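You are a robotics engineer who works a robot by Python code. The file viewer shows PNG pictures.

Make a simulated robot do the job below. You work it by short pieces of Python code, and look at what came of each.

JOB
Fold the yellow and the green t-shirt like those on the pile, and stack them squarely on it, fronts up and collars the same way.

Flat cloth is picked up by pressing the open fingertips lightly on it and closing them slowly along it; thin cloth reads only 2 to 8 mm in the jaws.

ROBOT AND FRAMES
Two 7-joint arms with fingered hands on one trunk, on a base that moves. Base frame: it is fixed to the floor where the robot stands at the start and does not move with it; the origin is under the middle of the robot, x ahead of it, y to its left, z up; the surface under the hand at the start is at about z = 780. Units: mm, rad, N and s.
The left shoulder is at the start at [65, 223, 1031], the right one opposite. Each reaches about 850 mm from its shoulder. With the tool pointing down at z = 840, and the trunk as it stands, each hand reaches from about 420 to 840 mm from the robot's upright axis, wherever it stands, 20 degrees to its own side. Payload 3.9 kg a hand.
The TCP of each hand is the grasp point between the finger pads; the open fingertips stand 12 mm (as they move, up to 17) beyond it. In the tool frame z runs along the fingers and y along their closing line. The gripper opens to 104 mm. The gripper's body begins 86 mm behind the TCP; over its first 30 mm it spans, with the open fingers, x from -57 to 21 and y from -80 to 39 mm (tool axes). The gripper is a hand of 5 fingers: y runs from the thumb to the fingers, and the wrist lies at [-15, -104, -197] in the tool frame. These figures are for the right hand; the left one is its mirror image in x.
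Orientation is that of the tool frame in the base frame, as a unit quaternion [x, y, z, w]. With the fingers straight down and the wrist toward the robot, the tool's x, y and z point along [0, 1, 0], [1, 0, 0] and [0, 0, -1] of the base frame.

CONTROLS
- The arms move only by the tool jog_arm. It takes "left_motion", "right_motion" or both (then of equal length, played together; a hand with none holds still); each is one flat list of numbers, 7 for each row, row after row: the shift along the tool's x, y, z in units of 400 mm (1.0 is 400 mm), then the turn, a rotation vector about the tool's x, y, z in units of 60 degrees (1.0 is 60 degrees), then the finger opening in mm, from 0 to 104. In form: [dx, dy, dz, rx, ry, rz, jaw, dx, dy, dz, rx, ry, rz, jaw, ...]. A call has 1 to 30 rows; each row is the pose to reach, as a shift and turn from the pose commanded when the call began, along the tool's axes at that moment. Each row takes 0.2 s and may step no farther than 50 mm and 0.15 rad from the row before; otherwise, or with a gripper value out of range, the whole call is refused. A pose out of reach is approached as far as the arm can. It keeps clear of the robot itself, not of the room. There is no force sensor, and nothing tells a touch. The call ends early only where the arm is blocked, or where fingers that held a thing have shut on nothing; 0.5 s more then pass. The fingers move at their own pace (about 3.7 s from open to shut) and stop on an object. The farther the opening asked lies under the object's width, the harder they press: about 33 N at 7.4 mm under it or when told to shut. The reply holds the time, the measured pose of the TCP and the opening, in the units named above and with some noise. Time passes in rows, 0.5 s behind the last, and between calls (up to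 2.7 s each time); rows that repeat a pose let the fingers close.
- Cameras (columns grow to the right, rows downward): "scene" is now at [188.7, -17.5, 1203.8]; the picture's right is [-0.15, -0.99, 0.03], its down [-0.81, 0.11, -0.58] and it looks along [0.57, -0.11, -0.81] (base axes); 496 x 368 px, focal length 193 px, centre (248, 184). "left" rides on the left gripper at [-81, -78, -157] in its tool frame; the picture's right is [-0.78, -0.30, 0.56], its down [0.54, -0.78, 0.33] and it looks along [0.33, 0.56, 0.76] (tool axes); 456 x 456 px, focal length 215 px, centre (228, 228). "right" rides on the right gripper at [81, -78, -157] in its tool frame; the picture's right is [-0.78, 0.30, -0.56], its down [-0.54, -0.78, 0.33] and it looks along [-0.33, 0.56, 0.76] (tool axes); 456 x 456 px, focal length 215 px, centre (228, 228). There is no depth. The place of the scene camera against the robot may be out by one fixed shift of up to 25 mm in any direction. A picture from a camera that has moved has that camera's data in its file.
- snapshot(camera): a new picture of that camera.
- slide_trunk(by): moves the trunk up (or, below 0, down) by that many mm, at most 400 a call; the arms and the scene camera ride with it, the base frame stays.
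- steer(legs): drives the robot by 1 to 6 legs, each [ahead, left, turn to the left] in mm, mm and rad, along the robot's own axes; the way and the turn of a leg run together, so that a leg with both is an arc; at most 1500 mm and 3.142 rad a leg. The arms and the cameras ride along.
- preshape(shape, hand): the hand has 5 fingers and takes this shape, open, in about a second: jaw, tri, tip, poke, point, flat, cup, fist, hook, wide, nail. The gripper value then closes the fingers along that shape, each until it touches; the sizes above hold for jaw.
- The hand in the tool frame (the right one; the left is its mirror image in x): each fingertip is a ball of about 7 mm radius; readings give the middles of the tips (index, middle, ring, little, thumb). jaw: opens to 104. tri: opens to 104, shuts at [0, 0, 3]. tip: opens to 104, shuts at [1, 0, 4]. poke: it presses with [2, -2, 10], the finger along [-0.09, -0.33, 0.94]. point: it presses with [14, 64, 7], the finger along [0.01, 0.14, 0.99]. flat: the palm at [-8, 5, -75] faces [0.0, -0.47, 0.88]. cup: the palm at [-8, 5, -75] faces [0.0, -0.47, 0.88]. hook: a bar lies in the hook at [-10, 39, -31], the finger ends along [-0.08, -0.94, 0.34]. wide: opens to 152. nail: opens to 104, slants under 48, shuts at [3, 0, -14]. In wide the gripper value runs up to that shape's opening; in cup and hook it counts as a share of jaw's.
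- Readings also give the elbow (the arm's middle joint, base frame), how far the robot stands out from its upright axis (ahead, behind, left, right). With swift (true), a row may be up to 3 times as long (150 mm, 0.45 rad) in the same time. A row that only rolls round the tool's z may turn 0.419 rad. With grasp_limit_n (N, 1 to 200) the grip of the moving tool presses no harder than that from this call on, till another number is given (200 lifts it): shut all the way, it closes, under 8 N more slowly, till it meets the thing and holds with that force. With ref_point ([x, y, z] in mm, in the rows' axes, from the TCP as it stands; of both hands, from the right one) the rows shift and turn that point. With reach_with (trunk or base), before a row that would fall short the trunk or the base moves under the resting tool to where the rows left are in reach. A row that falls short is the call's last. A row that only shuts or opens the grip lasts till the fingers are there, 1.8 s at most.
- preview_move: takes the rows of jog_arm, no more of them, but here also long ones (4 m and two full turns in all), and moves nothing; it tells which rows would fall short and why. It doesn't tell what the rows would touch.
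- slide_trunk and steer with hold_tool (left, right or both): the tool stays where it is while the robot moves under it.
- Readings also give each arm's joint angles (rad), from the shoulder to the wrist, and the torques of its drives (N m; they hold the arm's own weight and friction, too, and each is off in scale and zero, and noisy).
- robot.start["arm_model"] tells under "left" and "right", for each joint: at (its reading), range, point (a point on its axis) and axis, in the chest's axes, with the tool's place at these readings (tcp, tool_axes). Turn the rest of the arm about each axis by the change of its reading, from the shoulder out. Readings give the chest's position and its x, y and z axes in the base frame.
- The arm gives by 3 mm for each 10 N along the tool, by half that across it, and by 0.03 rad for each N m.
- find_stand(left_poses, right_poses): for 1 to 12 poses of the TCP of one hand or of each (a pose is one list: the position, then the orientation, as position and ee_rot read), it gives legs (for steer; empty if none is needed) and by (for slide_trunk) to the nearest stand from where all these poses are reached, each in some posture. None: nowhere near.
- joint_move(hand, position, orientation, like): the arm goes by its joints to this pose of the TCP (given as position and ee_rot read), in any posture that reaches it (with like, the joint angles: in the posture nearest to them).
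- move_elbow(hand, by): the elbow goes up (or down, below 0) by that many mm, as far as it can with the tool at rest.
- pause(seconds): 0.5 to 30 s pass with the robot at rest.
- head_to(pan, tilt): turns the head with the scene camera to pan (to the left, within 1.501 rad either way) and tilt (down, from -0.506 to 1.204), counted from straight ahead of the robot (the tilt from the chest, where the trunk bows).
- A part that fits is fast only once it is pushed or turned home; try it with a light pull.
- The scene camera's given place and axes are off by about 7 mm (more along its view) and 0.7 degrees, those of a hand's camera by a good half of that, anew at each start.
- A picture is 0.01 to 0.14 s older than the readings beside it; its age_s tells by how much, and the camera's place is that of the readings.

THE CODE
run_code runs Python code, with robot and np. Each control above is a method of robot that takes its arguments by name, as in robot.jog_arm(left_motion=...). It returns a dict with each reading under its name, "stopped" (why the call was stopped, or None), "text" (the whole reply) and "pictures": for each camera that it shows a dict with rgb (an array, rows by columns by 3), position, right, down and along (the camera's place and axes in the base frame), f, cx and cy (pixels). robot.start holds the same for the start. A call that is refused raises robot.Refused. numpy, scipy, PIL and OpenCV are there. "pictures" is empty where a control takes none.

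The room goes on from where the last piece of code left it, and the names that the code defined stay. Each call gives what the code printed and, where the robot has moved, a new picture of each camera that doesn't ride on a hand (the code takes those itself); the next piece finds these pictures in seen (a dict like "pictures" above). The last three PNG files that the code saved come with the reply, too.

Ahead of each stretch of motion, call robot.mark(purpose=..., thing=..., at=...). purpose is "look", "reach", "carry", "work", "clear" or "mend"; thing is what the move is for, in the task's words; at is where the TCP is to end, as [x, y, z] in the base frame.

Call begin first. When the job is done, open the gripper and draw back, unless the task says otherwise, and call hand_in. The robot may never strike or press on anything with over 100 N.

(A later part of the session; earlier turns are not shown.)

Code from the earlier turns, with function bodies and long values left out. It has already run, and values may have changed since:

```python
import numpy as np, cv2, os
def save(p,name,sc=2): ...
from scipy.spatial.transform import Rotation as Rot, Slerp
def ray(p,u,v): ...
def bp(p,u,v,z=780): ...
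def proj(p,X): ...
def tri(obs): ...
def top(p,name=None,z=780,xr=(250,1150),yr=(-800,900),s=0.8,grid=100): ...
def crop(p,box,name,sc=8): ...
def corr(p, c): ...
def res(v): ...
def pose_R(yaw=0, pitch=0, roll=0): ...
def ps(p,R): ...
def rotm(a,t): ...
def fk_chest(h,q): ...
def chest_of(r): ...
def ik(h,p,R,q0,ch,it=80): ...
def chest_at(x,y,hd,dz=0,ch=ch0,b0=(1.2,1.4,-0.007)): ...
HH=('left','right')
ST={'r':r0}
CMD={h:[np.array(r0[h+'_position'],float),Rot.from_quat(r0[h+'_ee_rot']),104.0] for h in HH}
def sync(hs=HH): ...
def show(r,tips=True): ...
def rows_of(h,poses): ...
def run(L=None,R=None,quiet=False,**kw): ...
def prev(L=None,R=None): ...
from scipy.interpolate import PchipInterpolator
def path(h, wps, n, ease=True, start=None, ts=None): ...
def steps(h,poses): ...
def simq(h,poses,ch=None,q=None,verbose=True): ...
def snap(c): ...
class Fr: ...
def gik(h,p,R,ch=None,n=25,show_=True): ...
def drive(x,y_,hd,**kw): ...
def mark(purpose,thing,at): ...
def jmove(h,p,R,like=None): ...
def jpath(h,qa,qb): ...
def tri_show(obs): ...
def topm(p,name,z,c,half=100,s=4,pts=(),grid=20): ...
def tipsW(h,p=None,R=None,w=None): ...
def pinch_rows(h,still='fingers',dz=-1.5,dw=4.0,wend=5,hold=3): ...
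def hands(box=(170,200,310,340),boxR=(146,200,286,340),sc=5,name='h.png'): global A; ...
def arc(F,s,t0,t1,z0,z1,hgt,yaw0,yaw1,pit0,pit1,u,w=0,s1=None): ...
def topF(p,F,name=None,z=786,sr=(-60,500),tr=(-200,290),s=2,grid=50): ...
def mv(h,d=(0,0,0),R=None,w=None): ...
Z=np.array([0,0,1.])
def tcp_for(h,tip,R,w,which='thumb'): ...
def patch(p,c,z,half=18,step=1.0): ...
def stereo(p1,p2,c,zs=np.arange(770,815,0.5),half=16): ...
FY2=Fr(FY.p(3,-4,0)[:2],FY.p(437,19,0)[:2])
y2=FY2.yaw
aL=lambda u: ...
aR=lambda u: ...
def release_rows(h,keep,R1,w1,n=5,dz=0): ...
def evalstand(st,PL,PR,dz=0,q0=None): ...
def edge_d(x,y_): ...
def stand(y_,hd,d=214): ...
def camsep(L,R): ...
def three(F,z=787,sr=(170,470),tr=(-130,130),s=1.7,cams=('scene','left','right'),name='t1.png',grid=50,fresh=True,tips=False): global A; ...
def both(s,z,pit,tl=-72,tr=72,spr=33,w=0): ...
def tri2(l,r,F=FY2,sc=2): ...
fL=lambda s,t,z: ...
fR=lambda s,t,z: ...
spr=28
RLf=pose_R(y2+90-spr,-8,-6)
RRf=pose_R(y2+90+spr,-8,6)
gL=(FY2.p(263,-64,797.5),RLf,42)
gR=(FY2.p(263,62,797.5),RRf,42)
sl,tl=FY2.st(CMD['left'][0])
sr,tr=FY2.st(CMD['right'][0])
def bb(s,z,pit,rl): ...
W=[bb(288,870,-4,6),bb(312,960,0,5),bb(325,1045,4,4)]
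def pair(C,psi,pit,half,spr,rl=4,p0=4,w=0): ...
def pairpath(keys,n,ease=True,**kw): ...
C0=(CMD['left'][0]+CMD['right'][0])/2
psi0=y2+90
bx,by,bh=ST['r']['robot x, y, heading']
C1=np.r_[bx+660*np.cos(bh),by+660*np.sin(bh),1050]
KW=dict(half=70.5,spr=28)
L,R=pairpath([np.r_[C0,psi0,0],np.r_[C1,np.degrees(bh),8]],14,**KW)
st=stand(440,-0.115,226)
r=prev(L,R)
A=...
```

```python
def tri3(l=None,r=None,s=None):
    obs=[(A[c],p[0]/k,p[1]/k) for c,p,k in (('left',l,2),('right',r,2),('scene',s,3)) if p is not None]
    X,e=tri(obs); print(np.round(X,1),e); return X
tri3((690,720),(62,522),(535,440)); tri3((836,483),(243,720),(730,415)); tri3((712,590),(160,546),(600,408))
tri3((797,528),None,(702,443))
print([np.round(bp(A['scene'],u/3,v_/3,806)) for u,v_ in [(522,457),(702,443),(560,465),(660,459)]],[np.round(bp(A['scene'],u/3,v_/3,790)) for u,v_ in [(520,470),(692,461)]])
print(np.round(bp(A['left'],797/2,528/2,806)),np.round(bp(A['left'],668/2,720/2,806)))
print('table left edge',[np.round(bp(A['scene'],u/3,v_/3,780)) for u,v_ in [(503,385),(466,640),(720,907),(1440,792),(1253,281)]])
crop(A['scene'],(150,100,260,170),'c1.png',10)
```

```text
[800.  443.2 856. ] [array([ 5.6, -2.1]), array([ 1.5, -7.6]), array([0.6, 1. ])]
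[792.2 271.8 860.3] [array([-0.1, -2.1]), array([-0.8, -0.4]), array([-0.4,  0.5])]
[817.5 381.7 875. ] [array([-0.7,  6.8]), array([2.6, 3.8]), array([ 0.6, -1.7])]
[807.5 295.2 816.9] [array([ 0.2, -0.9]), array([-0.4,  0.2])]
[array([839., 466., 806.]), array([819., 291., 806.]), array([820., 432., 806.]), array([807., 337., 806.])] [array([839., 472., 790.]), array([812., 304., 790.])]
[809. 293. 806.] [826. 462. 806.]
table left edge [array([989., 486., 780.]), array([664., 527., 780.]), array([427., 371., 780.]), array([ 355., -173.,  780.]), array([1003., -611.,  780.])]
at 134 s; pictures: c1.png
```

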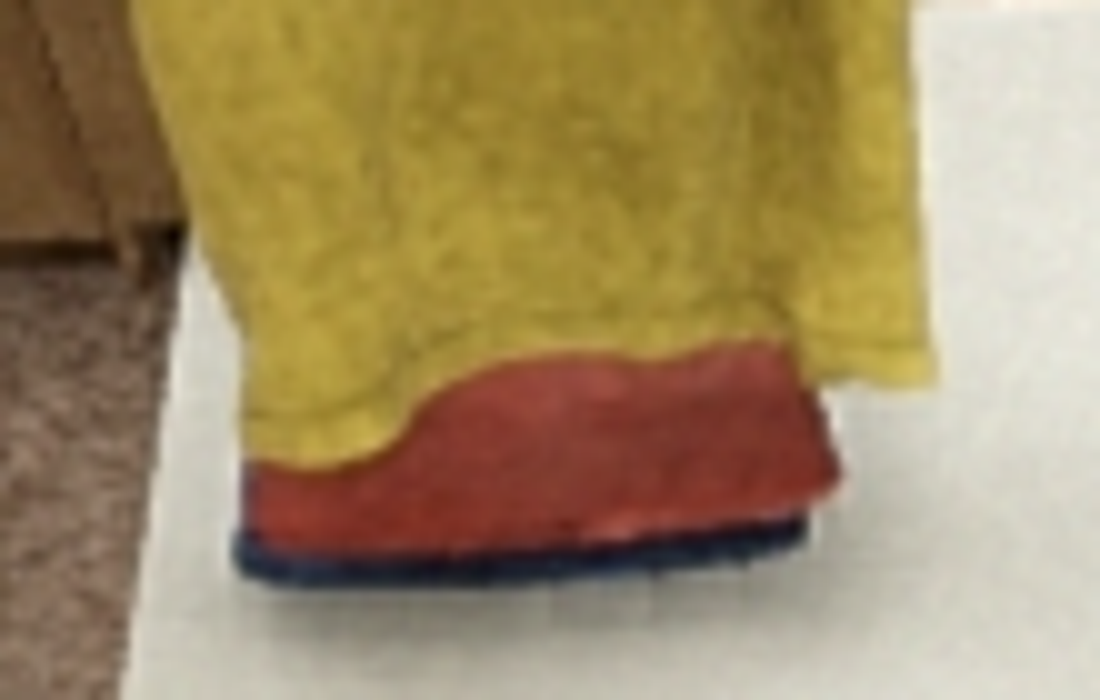

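```python
class PF:
    def __init__(s,O,psi): s.H=np.array(O,float); s.psi=psi; s.b=np.array([np.cos(np.radians(psi)),np.sin(np.radians(psi))]); s.a=np.array([s.b[1],-s.b[0]])
    p=Fr.p; st=Fr.st
FP=PF([818,378],-6.0)   # s to the right, t ahead
C0=(CMD['left'][0]+CMD['right'][0])/2; print(FP.st(C0))
for pit in (26,32):
  for u in (200,220,240):
    a_,b_=pair(FP.p(0,u,1020),-6,pit,**KW); print(pit,u,end=' '); evalstand(ST['r']['robot x, y, heading'],[a_[:2]],[b_[:2]])
L,R=pairpath([np.r_[C0,np.degrees(ST['r']['robot x, y, heading'][2]),8],np.r_[FP.p(0,200,1035),-6,30]],12,**KW)
r=prev(L,R)
if 'short' not in r['text']:
    run(L,R)
    A={c:snap(c) for c in ('left','right','scene')}
    for c in HH: save(A[c],c+'.png')
    crop(A['scene'],(140,30,280,170),'c1.png',7)
```

```text
[16.2 44. ]
26 200 [207.1, 431.6, -0.115] ['l 0/0.63', 'r 0/0.57']
26 220 [207.1, 431.6, -0.115] ['l 0/0.49', 'r 0/0.41']
26 240 [207.1, 431.6, -0.115] ['l 7/0.16', 'r 14/0.21']
32 200 [207.1, 431.6, -0.115] ['l 0/0.70', 'r 0/0.63']
32 220 [207.1, 431.6, -0.115] ['l 0/0.62', 'r 0/0.55']
32 240 [207.1, 431.6, -0.115] ['l 0/0.42', 'r 0/0.31']
every row is in reach
left fingertips at the last pose, as now bent (base frame): [[1031.0, 414.0, 1037.0], [1040.0, 430.0, 1040.0], [1044.0, 446.0, 1042.0], [1046.0, 461.0, 1056.0], [1018.0, 427.0, 1030.0]]
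right fingertips at the last pose, as now bent (base frame): [[1021.0, 298.0, 1037.0], [1024.0, 282.0, 1040.0], [1025.0, 265.0, 1042.0], [1026.0, 251.0, 1058.0], [1006.0, 286.0, 1032.0]]
left  p=[1025.1  428.2 1034.5] d=[ 0.8  1.  -0.5] dR=[-0.002  0.005 -0.003] w=10.9
   tips(tool) i,m,t [[-6.8, 12.9, 3.8], [11.4, 11.4, 2.7], [-3.5, -5.9, 0.9]]  low z [1029.5 1032.9 1034.4 1048.3 1023.2]  q [1.915, 0.332, -1.433, 0.901, 1.274, -0.649, 0.122]  tau [15.98, 2.65, 5.41, -0.19, -0.35, 1.04, -0.02]
right p=[1010.5  288.6 1034.7] d=[ 1.   1.6 -0.3] dR=[-0.001  0.001 -0.   ] w=10.5
   tips(tool) i,m,t [[6.0, 14.5, 4.6], [-11.4, 12.4, 3.7], [1.1, -5.2, -0.1]]  low z [1030.  1032.8 1034.7 1050.  1025. ]  q [1.929, 0.255, -1.463, 0.848, 1.276, -0.634, 0.141]  tau [20.14, 1.43, 5.88, -1.45, -0.63, 0.78, -0.09]
t 139.3 base [207.1, 431.7, -0.115] chest [239.0, 430.8, 1040.3]
at 140 s; pictures: scene, left.png, right.png, c1.png
```

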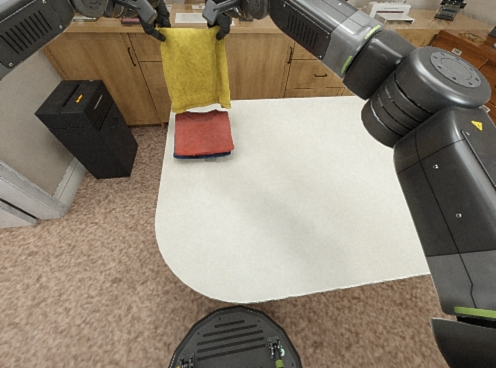

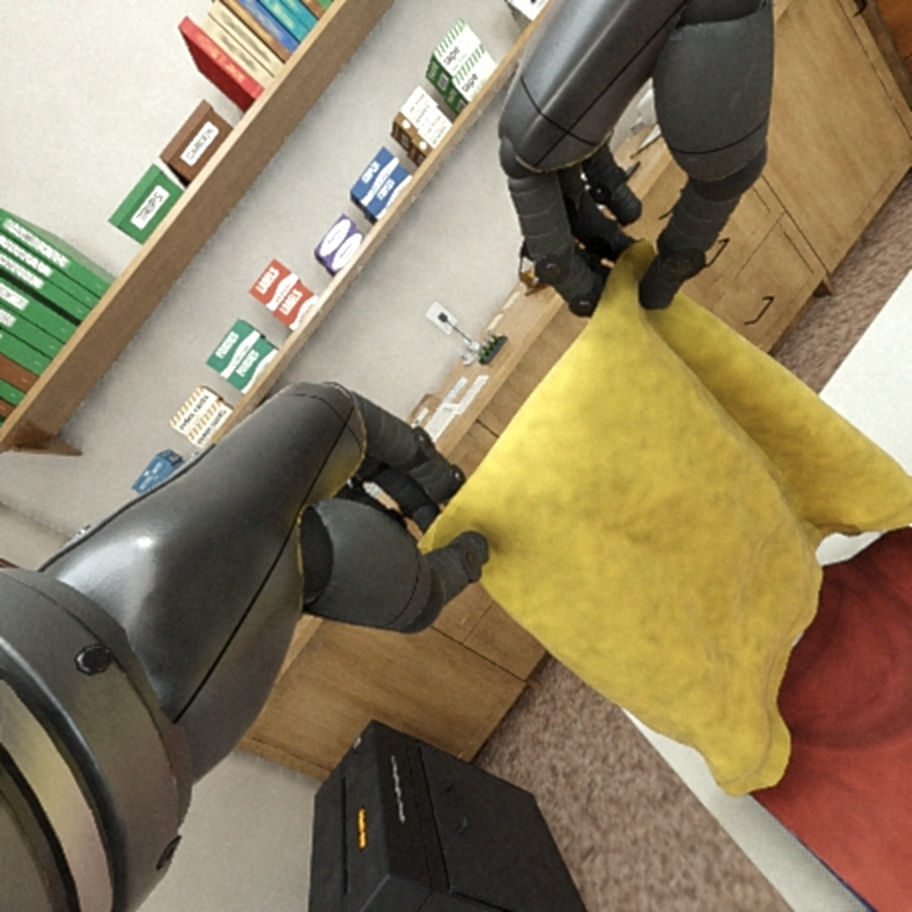

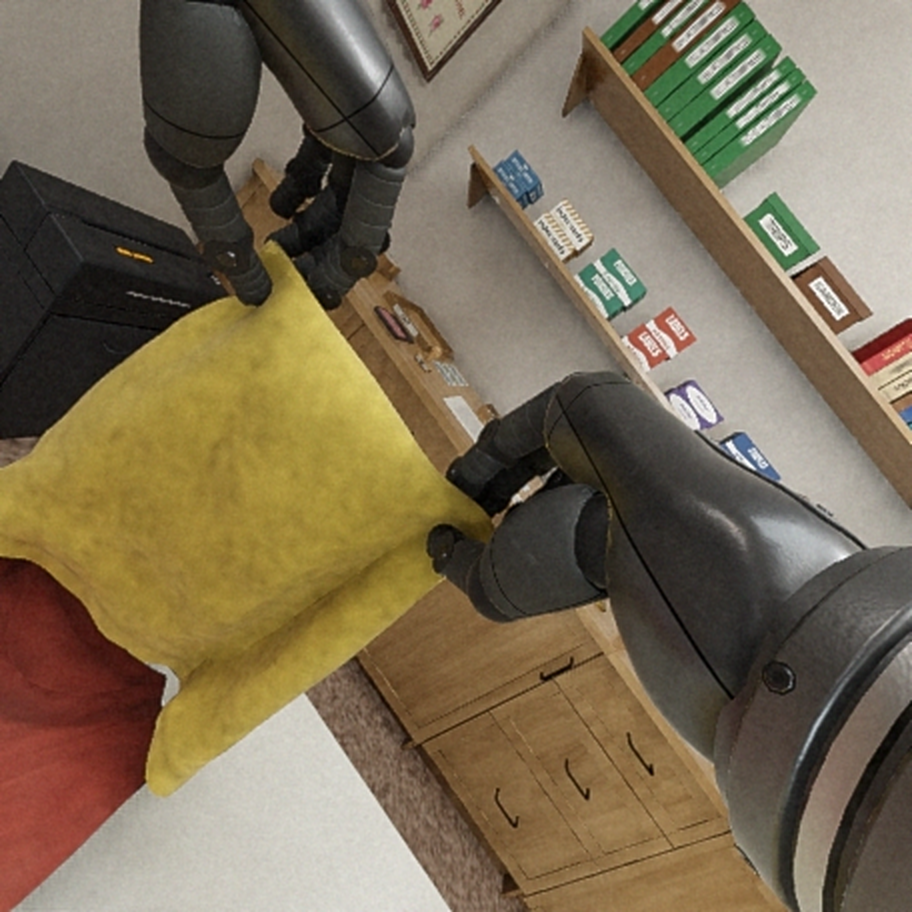

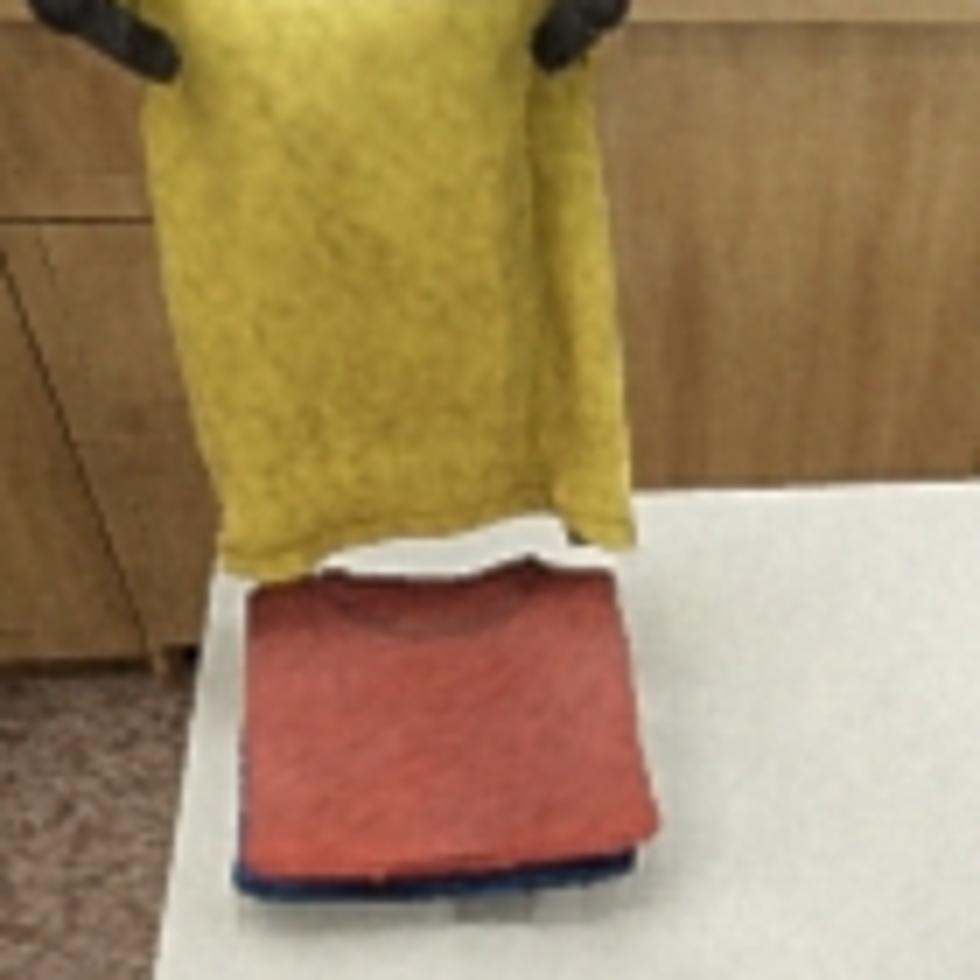

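```python
def sc_(x,y_): return ((140+x/7)*3,(30+y_/7)*3)
for X in (tri3((742,795),None,sc_(250,583)),tri3(None,(163,796),sc_(632,547)),tri3((822,570),(165,675),sc_(530,560)),tri3((820,545),(172,672),sc_(548,515))): print(FP.st(X),X[2])
for z in (808,814): print(z,[FP.st(bp(A['scene'],140+x/7,30+y_/7,z)) for x,y_ in [(248,590),(335,572),(530,560),(612,572),(660,830),(245,865),(440,868)]])
topF(A['scene'],FP,'t1.png',z=812,sr=(-150,150),tr=(-50,270),s=3)
```

```text
[997.3 451.  827.6] [array([ 1.8, -3.8]), array([-1.3,  0.1])]
[970.9 269.4 839.9] [array([0.6, 0.7]), array([-0.3,  0.1])]
[1029.2  312.4  801.5] [array([-1. , -0.2]), array([-0.2,  1.9]), array([-0.4, -0.1])]
[1015.3  308.2  834. ] [array([ 1.4, -0.3]), array([3.6, 3.4]), array([-2. ,  0.2])]
[-91.4 170.7] 827.5622791048977
[ 92.  163.4] 839.8893436647984
[ 43.2 216.9] 801.5425348870133
[ 48.8 203.5] 833.9966878473803
808 [array([-94.2, 194.9]), array([-52.5, 205.7]), array([ 44.6, 206.5]), array([ 85. , 192.1]), array([86. ,  4.3]), array([-86.2,   4.3]), array([-7.4, -7.1])]
814 [array([-92.2, 185.9]), array([-51.2, 196.6]), array([ 44.5, 197.3]), array([ 84.3, 183.1]), array([85.3, -1.9]), array([-84.4,  -1.9]), array([ -6.7, -13.1])]
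at 140 s; pictures: t1.png
```

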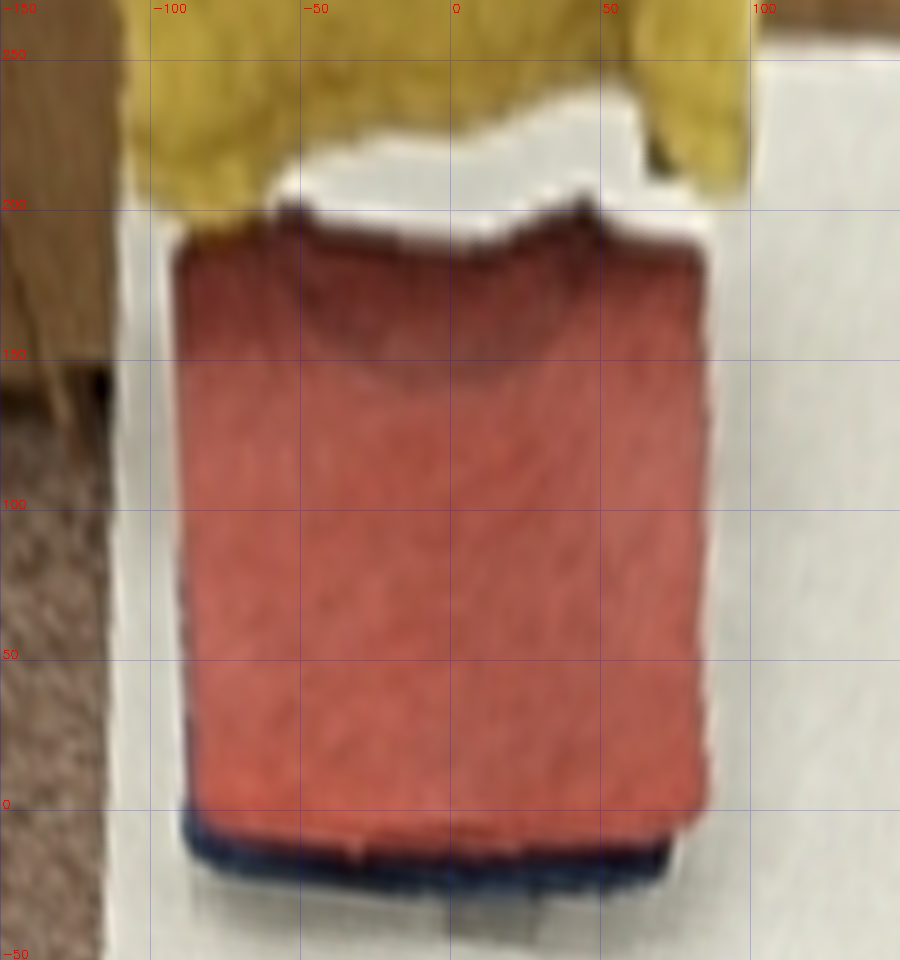

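```python
C0=(CMD['left'][0]+CMD['right'][0])/2
K=lambda t,z,pit,s=-2: np.r_[FP.p(s,t,z),-6,pit]
L,R=pairpath([np.r_[C0,-6,30],K(234,1030,33),K(237,1003,33)],7,**KW)
L2,R2=pairpath([K(237,1003,33),K(190,990,31),K(140,964,29),K(90,924,27)],12,**KW)
r=prev(L+L2,R+R2)
if 'short' not in r['text']:
    run(L+L2,R+R2)
    A={c:snap(c) for c in ('left','right','scene')}
    for c in HH: save(A[c],c+'.png')
    crop(A['scene'],(140,50,280,190),'c1.png',7)
```

```text
every row is in reach
left fingertips at the last pose, as now bent (base frame): [[922.0, 427.0, 925.0], [931.0, 443.0, 928.0], [935.0, 459.0, 930.0], [938.0, 474.0, 944.0], [909.0, 440.0, 920.0]]
right fingertips at the last pose, as now bent (base frame): [[912.0, 311.0, 926.0], [916.0, 295.0, 928.0], [916.0, 278.0, 930.0], [918.0, 264.0, 945.0], [896.0, 299.0, 921.0]]
left  p=[915.2 441.1 923.7] d=[ 0.1  0.4 -0.3] dR=[-0.004 -0.003  0.003] w=10.6
   tips(tool) i,m,t [[-6.8, 12.9, 3.8], [11.4, 11.4, 2.7], [-3.5, -5.9, 0.9]]  low z [918.4 921.4 922.8 936.6 912.6]  q [1.747, 0.637, -1.494, 1.597, 0.749, -0.742, 0.75]  tau [13.3, 1.66, 7.58, -0.42, -0.31, 0.36, -0.18]
right p=[900.7 302.3 924.5] d=[0.4 1.8 0.5] dR=[-0.001 -0.006  0.004] w=10.5
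   tips(tool) i,m,t [[6.0, 14.5, 4.6], [-11.4, 12.4, 3.7], [1.1, -5.2, -0.1]]  low z [919.3 921.8 923.7 938.8 915. ]  q [1.768, 0.555, -1.524, 1.557, 0.737, -0.742, 0.782]  tau [17.52, 1.18, 8.28, -0.91, -0.77, 0.12, -0.08]
t 145.6 base [207.1, 431.7, -0.115] chest [237.9, 430.9, 1040.6]
at 146 s; pictures: scene, left.png, right.png, c1.png
```

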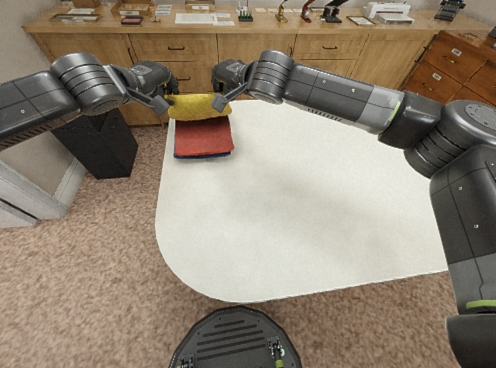

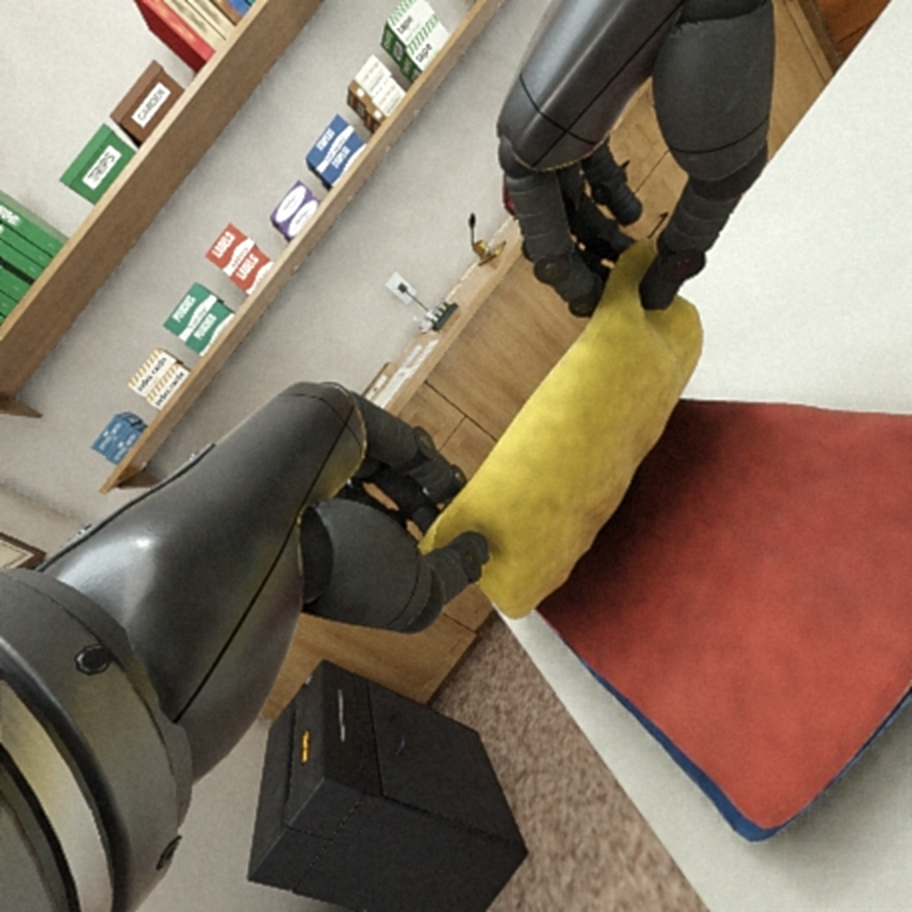

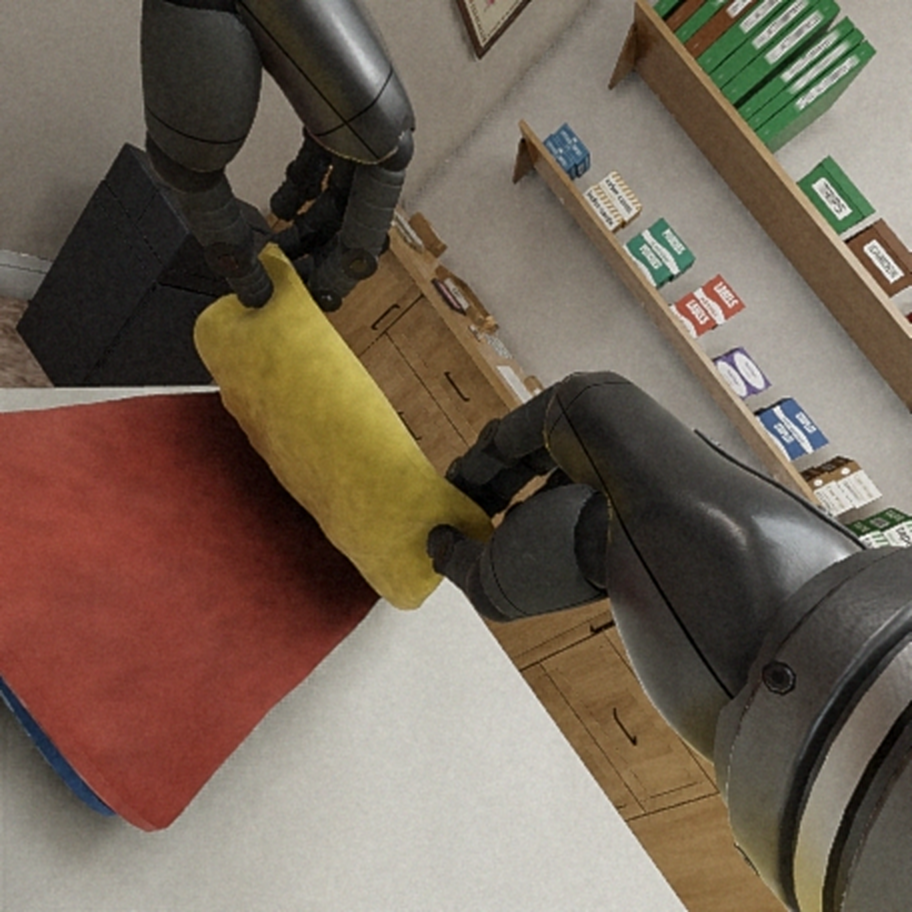

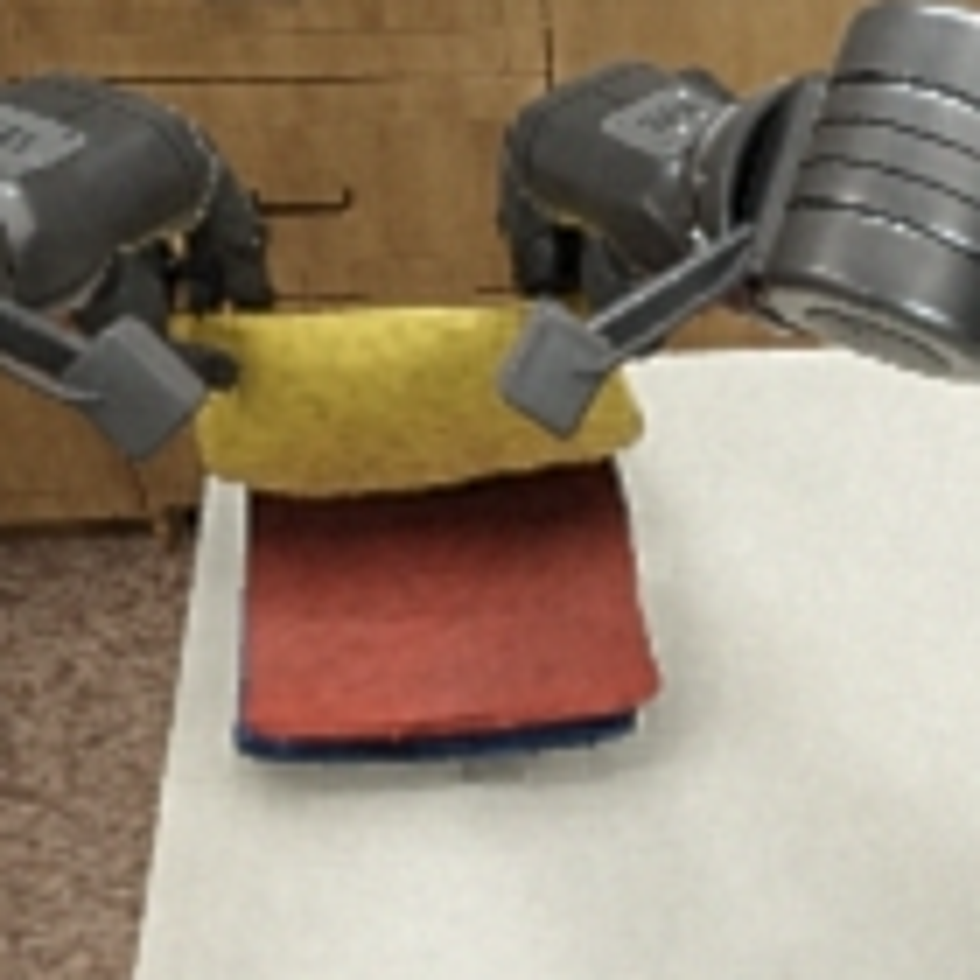

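```python
L,R=pairpath([K(90,924,27),K(46,876,28),K(15,838,30)],9,**KW)
r=prev(L,R)
if 'short' not in r['text']:
    run(L,R)
    A={c:snap(c) for c in ('left','right','scene')}
    for c in HH: save(A[c],c+'.png')
    crop(A['scene'],(140,70,280,190),'c1.png',8)
```

```text
every row is in reach
left fingertips at the last pose, as now bent (base frame): [[847.0, 435.0, 840.0], [856.0, 450.0, 843.0], [860.0, 467.0, 845.0], [862.0, 481.0, 859.0], [834.0, 448.0, 833.0]]
right fingertips at the last pose, as now bent (base frame): [[837.0, 319.0, 840.0], [841.0, 303.0, 842.0], [842.0, 286.0, 845.0], [842.0, 272.0, 860.0], [822.0, 307.0, 835.0]]
left  p=[840.9 449.2 839.5] d=[0.4 0.7 1.5] dR=[-0.005  0.004  0.002] w=10.0
   tips(tool) i,m,t [[-6.8, 12.9, 3.8], [11.4, 11.4, 2.7], [-3.5, -5.9, 0.9]]  low z [834.6 837.9 839.  853.2 828.2]  q [1.491, 0.757, -1.471, 1.909, 0.3, -0.824, 1.031]  tau [9.77, 3.19, 5.8, 1.23, 0.03, -0.14, -0.19]
right p=[826.3 309.9 839.2] d=[0.5 1.6 1.2] dR=[ 0.003 -0.002  0.004] w=10.3
   tips(tool) i,m,t [[6.0, 14.5, 4.6], [-11.7, 12.3, 3.3], [2.1, -6.1, 0.0]]  low z [834.6 837.6 839.2 854.4 828.8]  q [1.517, 0.67, -1.506, 1.874, 0.286, -0.846, 1.059]  tau [13.95, 2.18, 7.02, 0.78, -0.59, -0.18, -0.08]
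t 148.1 base [207.1, 431.7, -0.115] chest [237.0, 430.9, 1040.9]
at 148 s; pictures: scene, left.png, right.png, c1.png
```

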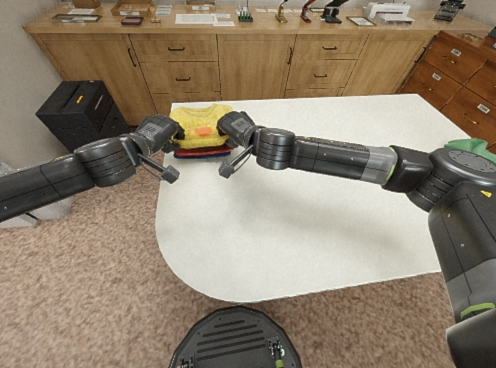

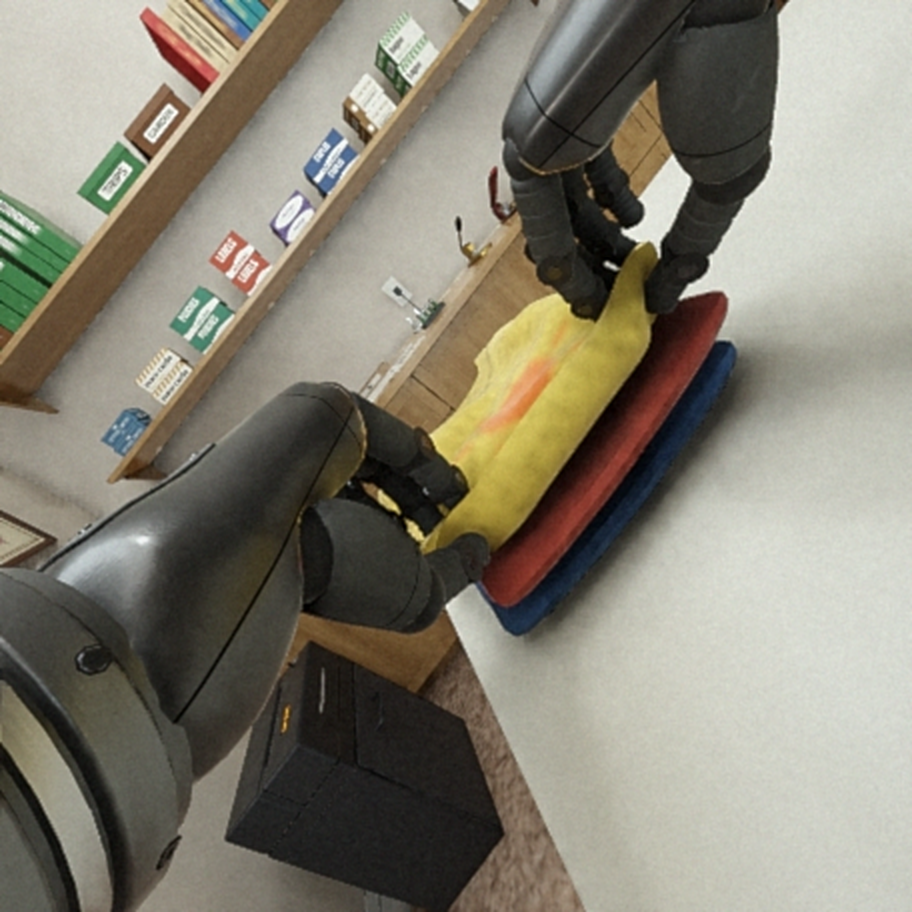

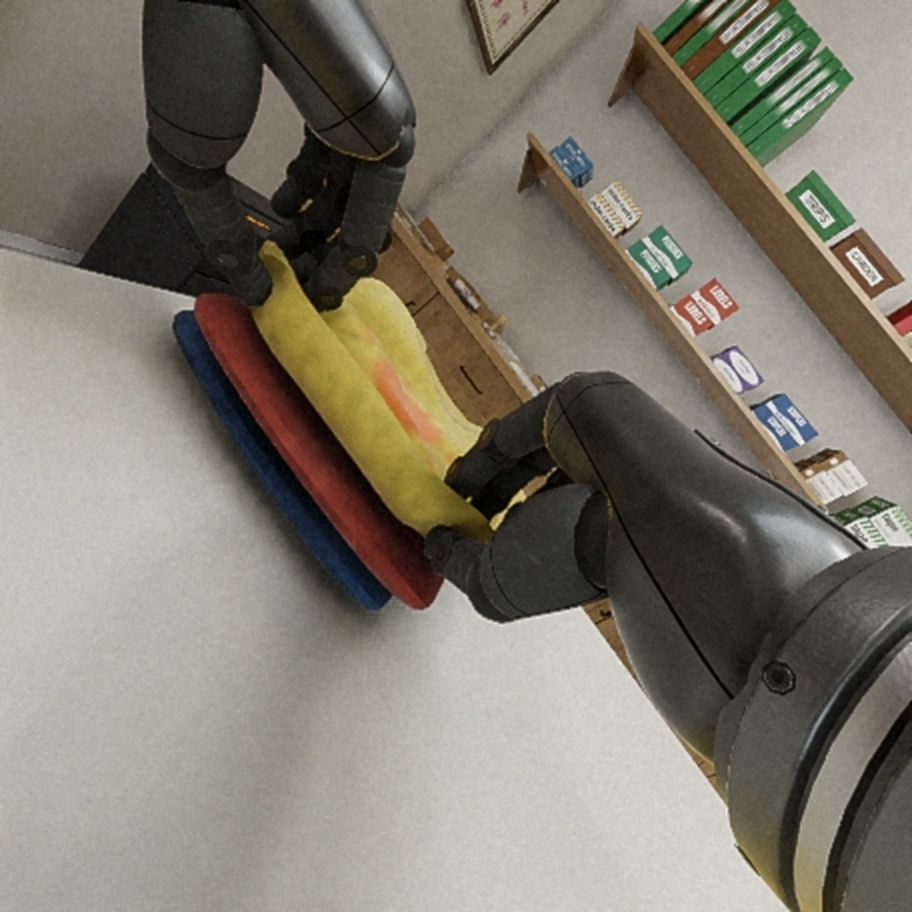

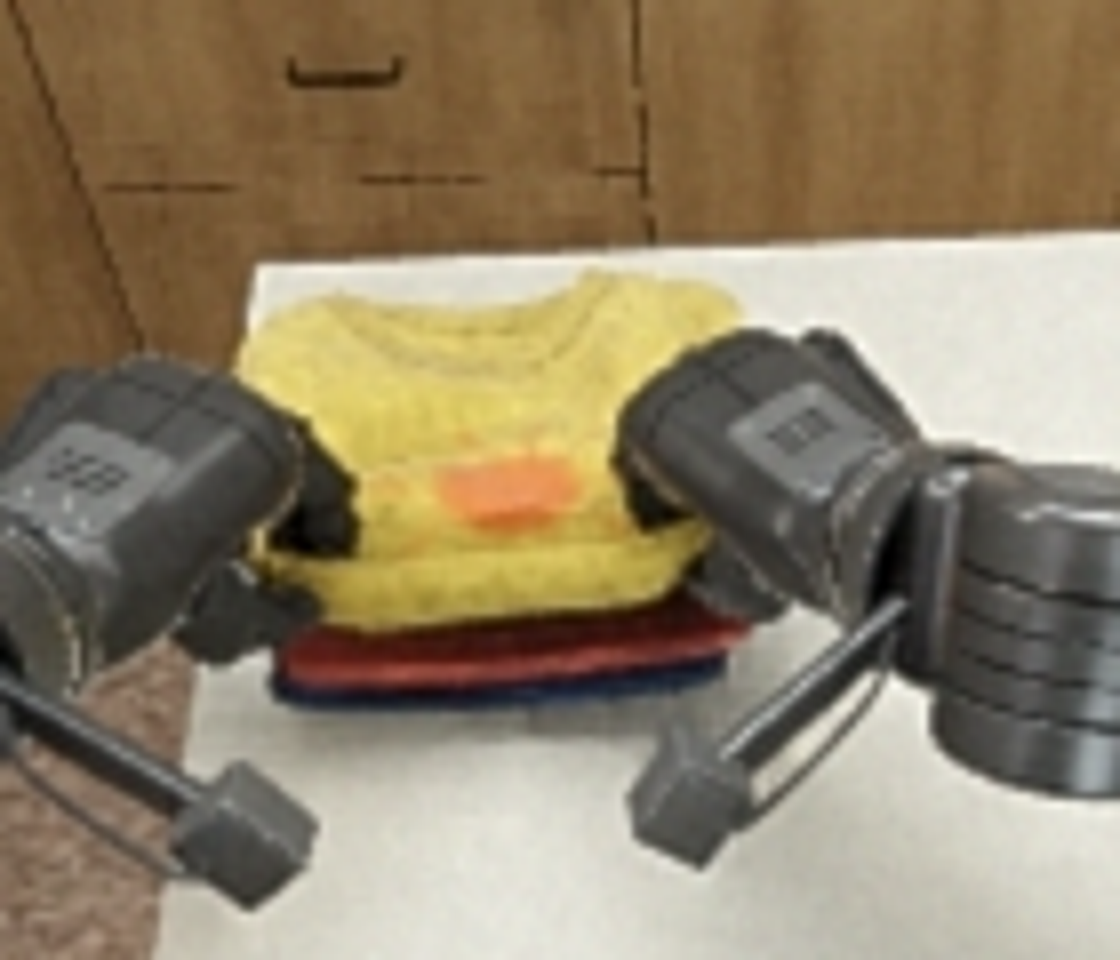

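```python
def release2(h,keep,w0,w1,n=5,dz=0,R1=None):
    p,R,w=CMD[h]; R1=R1 or R
    off=(lambda w:np.array([0,w/2+7,4])) if keep=='fingers' else (lambda w:np.array([0,-w/2-8,2.5]))
    tip=p+R.apply(off(w0)); out=[]
    for i in range(1,n+1):
        u=i/n; Ri=R*Rot.from_rotvec((R.inv()*R1).as_rotvec()*u); wi=w0+(w1-w0)*u
        out.append((tip+dz*u*Z-Ri.apply(off(wi)),Ri,wi))
    return out
fb=np.r_[FP.b,0]; fa=np.r_[FP.a,0]
L=release2('left','thumb',8,36,6); R=release2('right','thumb',8,36,6)
for X,h,sg in ((L,'left',-1),(R,'right',1)):
    p,R_,w=X[-1]
    X+=path(h,[(p-30*fb+sg*4*fa-1*Z,R_,36),(p-62*fb+sg*10*fa+2*Z,R_,36),(p-110*fb+sg*70*fa+60*Z,R_,36)],12,start=X[-1])
r=prev(L,R)
if 'short' not in r['text']:
    mark('clear','yellow t-shirt, let go on the pile',L[-1][0])
    run(L,R)
    A={c:snap(c) for c in ('left','right','scene')}
    for c in HH: save(A[c],c+'.png')
    topF(A['scene'],FP,'t1.png',z=832,sr=(-150,150),tr=(-70,270),s=3)
```

```text
every row is in reach
left fingertips at the last pose, as now bent (base frame): [[755.0, 508.0, 907.0], [763.0, 524.0, 910.0], [766.0, 541.0, 912.0], [770.0, 555.0, 926.0], [742.0, 522.0, 900.0]]
right fingertips at the last pose, as now bent (base frame): [[731.0, 266.0, 907.0], [735.0, 250.0, 910.0], [736.0, 233.0, 912.0], [736.0, 219.0, 927.0], [716.0, 255.0, 900.0]]
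left  p=[747.5 522.1 904.8] d=[-0.4  0.  -0.2] dR=[-0.004  0.008 -0.001] w=35.8
   tips(tool) i,m,t [[-6.8, 25.1, 4.4], [11.2, 25.0, 3.6], [-0.2, -26.0, 3.2]]  low z [905.4 909.1 914.2 928.2 882.1]  q [1.574, 1.098, -1.391, 2.334, 0.49, -0.937, 0.986]  tau [8.19, 0.98, 7.13, 0.49, -0.48, 0.29, 0.03]
right p=[720.6 255.  904.5] d=[ 0.7 -0.6 -0.5] dR=[0.003 0.002 0.004] w=36.7
   tips(tool) i,m,t [[5.8, 25.1, 3.7], [-11.1, 25.1, 4.0], [-0.1, -25.9, 3.9]]  low z [905.9 908.6 915.7 928.1 881.3]  q [1.621, 1.004, -1.449, 2.311, 0.461, -0.974, 1.03]  tau [11.35, 1.0, 7.57, -0.12, -0.94, 0.3, 0.01]
t 153.1 base [207.1, 431.7, -0.115] chest [236.6, 430.9, 1039.8]
at 153 s; pictures: scene, left.png, right.png, t1.png
```

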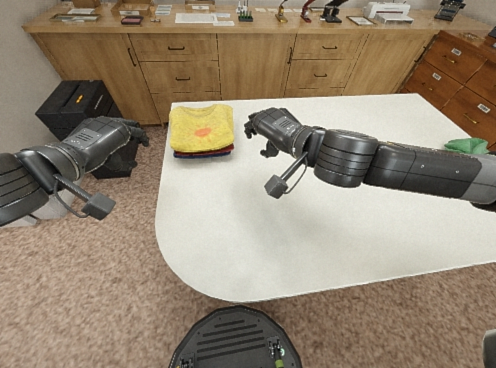

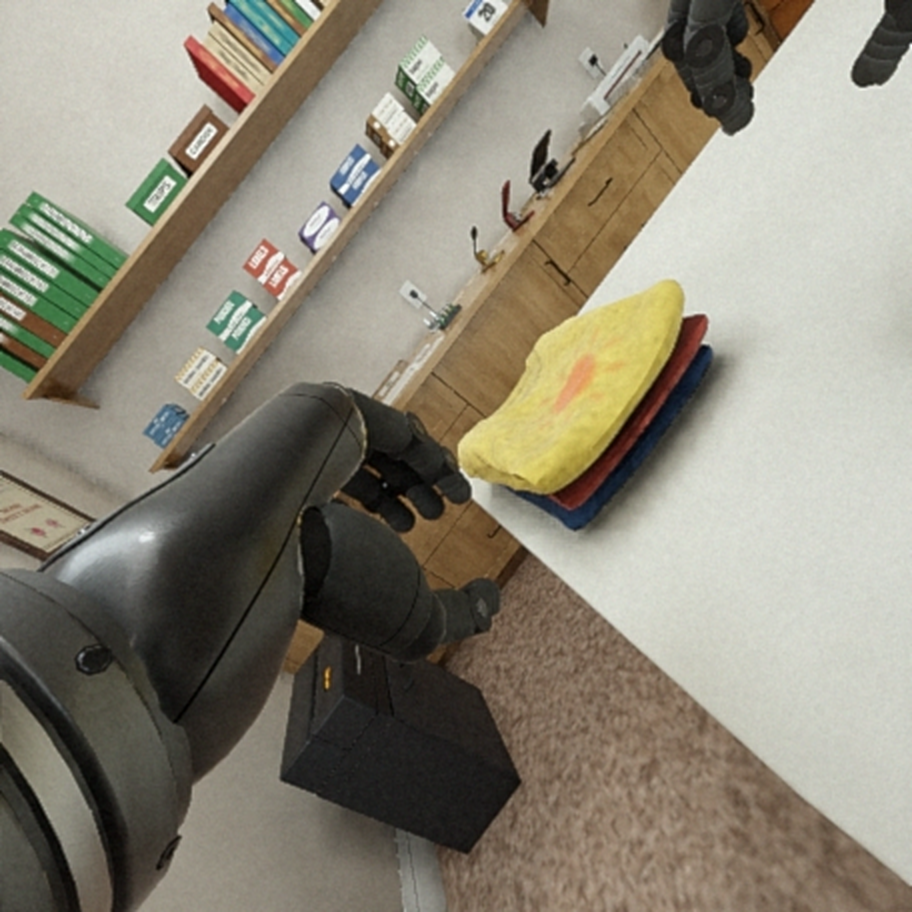

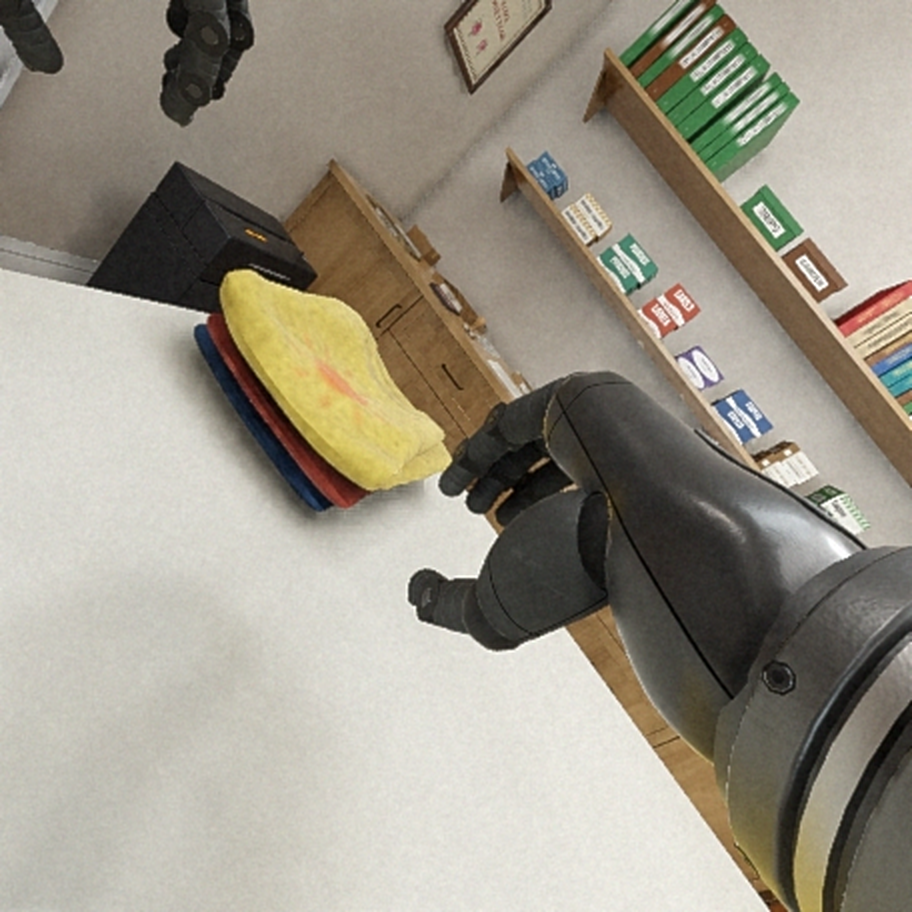

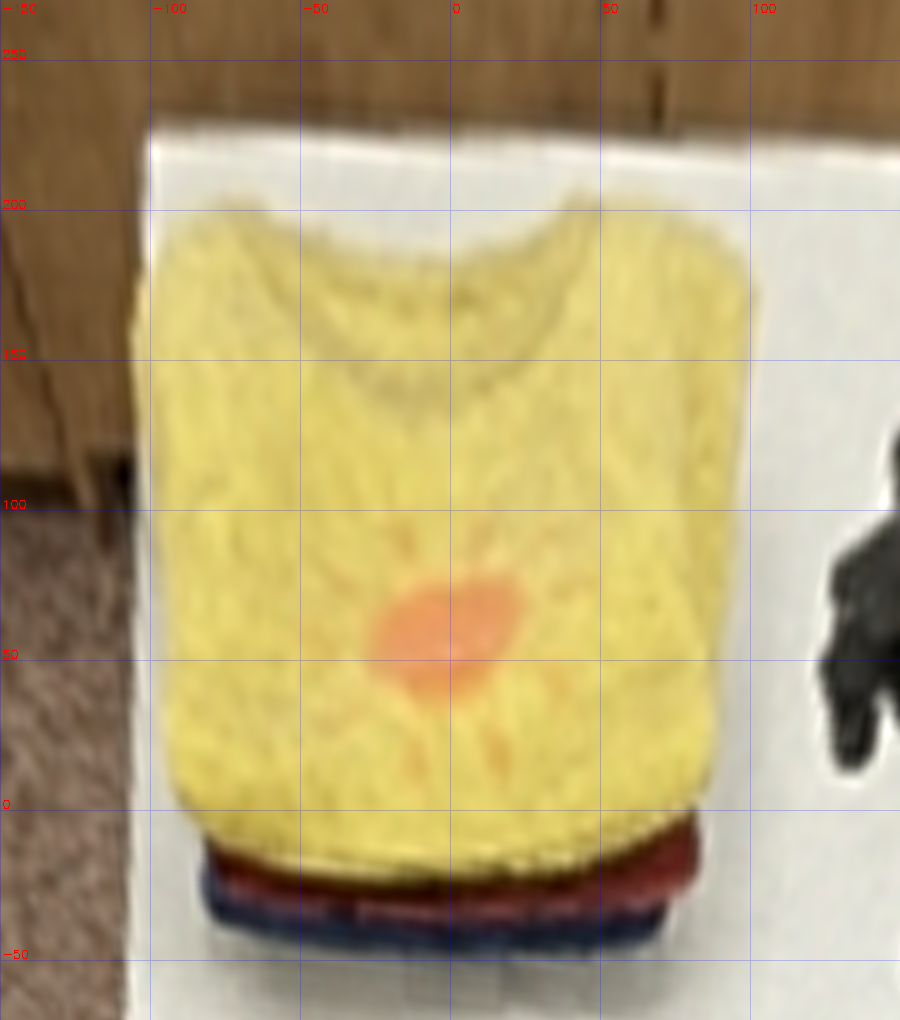

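```python
def pS(x,y_): # from t1 top view (z=832, s=3) to scene px*3
    X=FP.p(x/3-150,270-y_/3,832); return proj(A['scene'],X)[0]*3
for l,r_,s in [((574,383),(335,382),pS(445,640)),((680,283),(385,487),pS(705,790)),((540,490),(228,273),pS(178,790)),((530,355),(440,428),pS(580,195)),((478,425),(352,308),pS(250,200))]:
    X=tri3(l,r_,s); print(FP.st(X),round(X[2]))
crop(A['left'],(215,125,375,285),'c1.png',6); crop(A['right'],(85,120,245,280),'c2.png',6); crop(A['scene'],(150,90,250,170),'c3.png',10)
```

```text
[861.  375.5 842.4] [array([ 0.5, -0.1]), array([1. , 0.2]), array([-0.5,  0.2])]
[-2. 43.] 842
[809.7 291.9 842.4] [array([ 1.1, -0.1]), array([-2.9, -0.7]), array([ 0.7, -1.4])]
[86.5  0.8] 842
[819.5 467.2 844.7] [array([-1.9, -2.8]), array([-2.1,  2.2]), array([-1. ,  0.2])]
[-88.9  -7.8] 845
[1025.4  306.7  830.3] [array([-0., -0.]), array([-2.6, -1.3]), array([ 1.6, -1.1])]
[ 49.3 213.7] 830
[949.2 429.3 866.4] [array([-2.9, -2.8]), array([4.9, 3.5]), array([-2.8,  4.4])]
[-64.7 125.1] 866
at 153 s; pictures: c1.png, c2.png, c3.png
```

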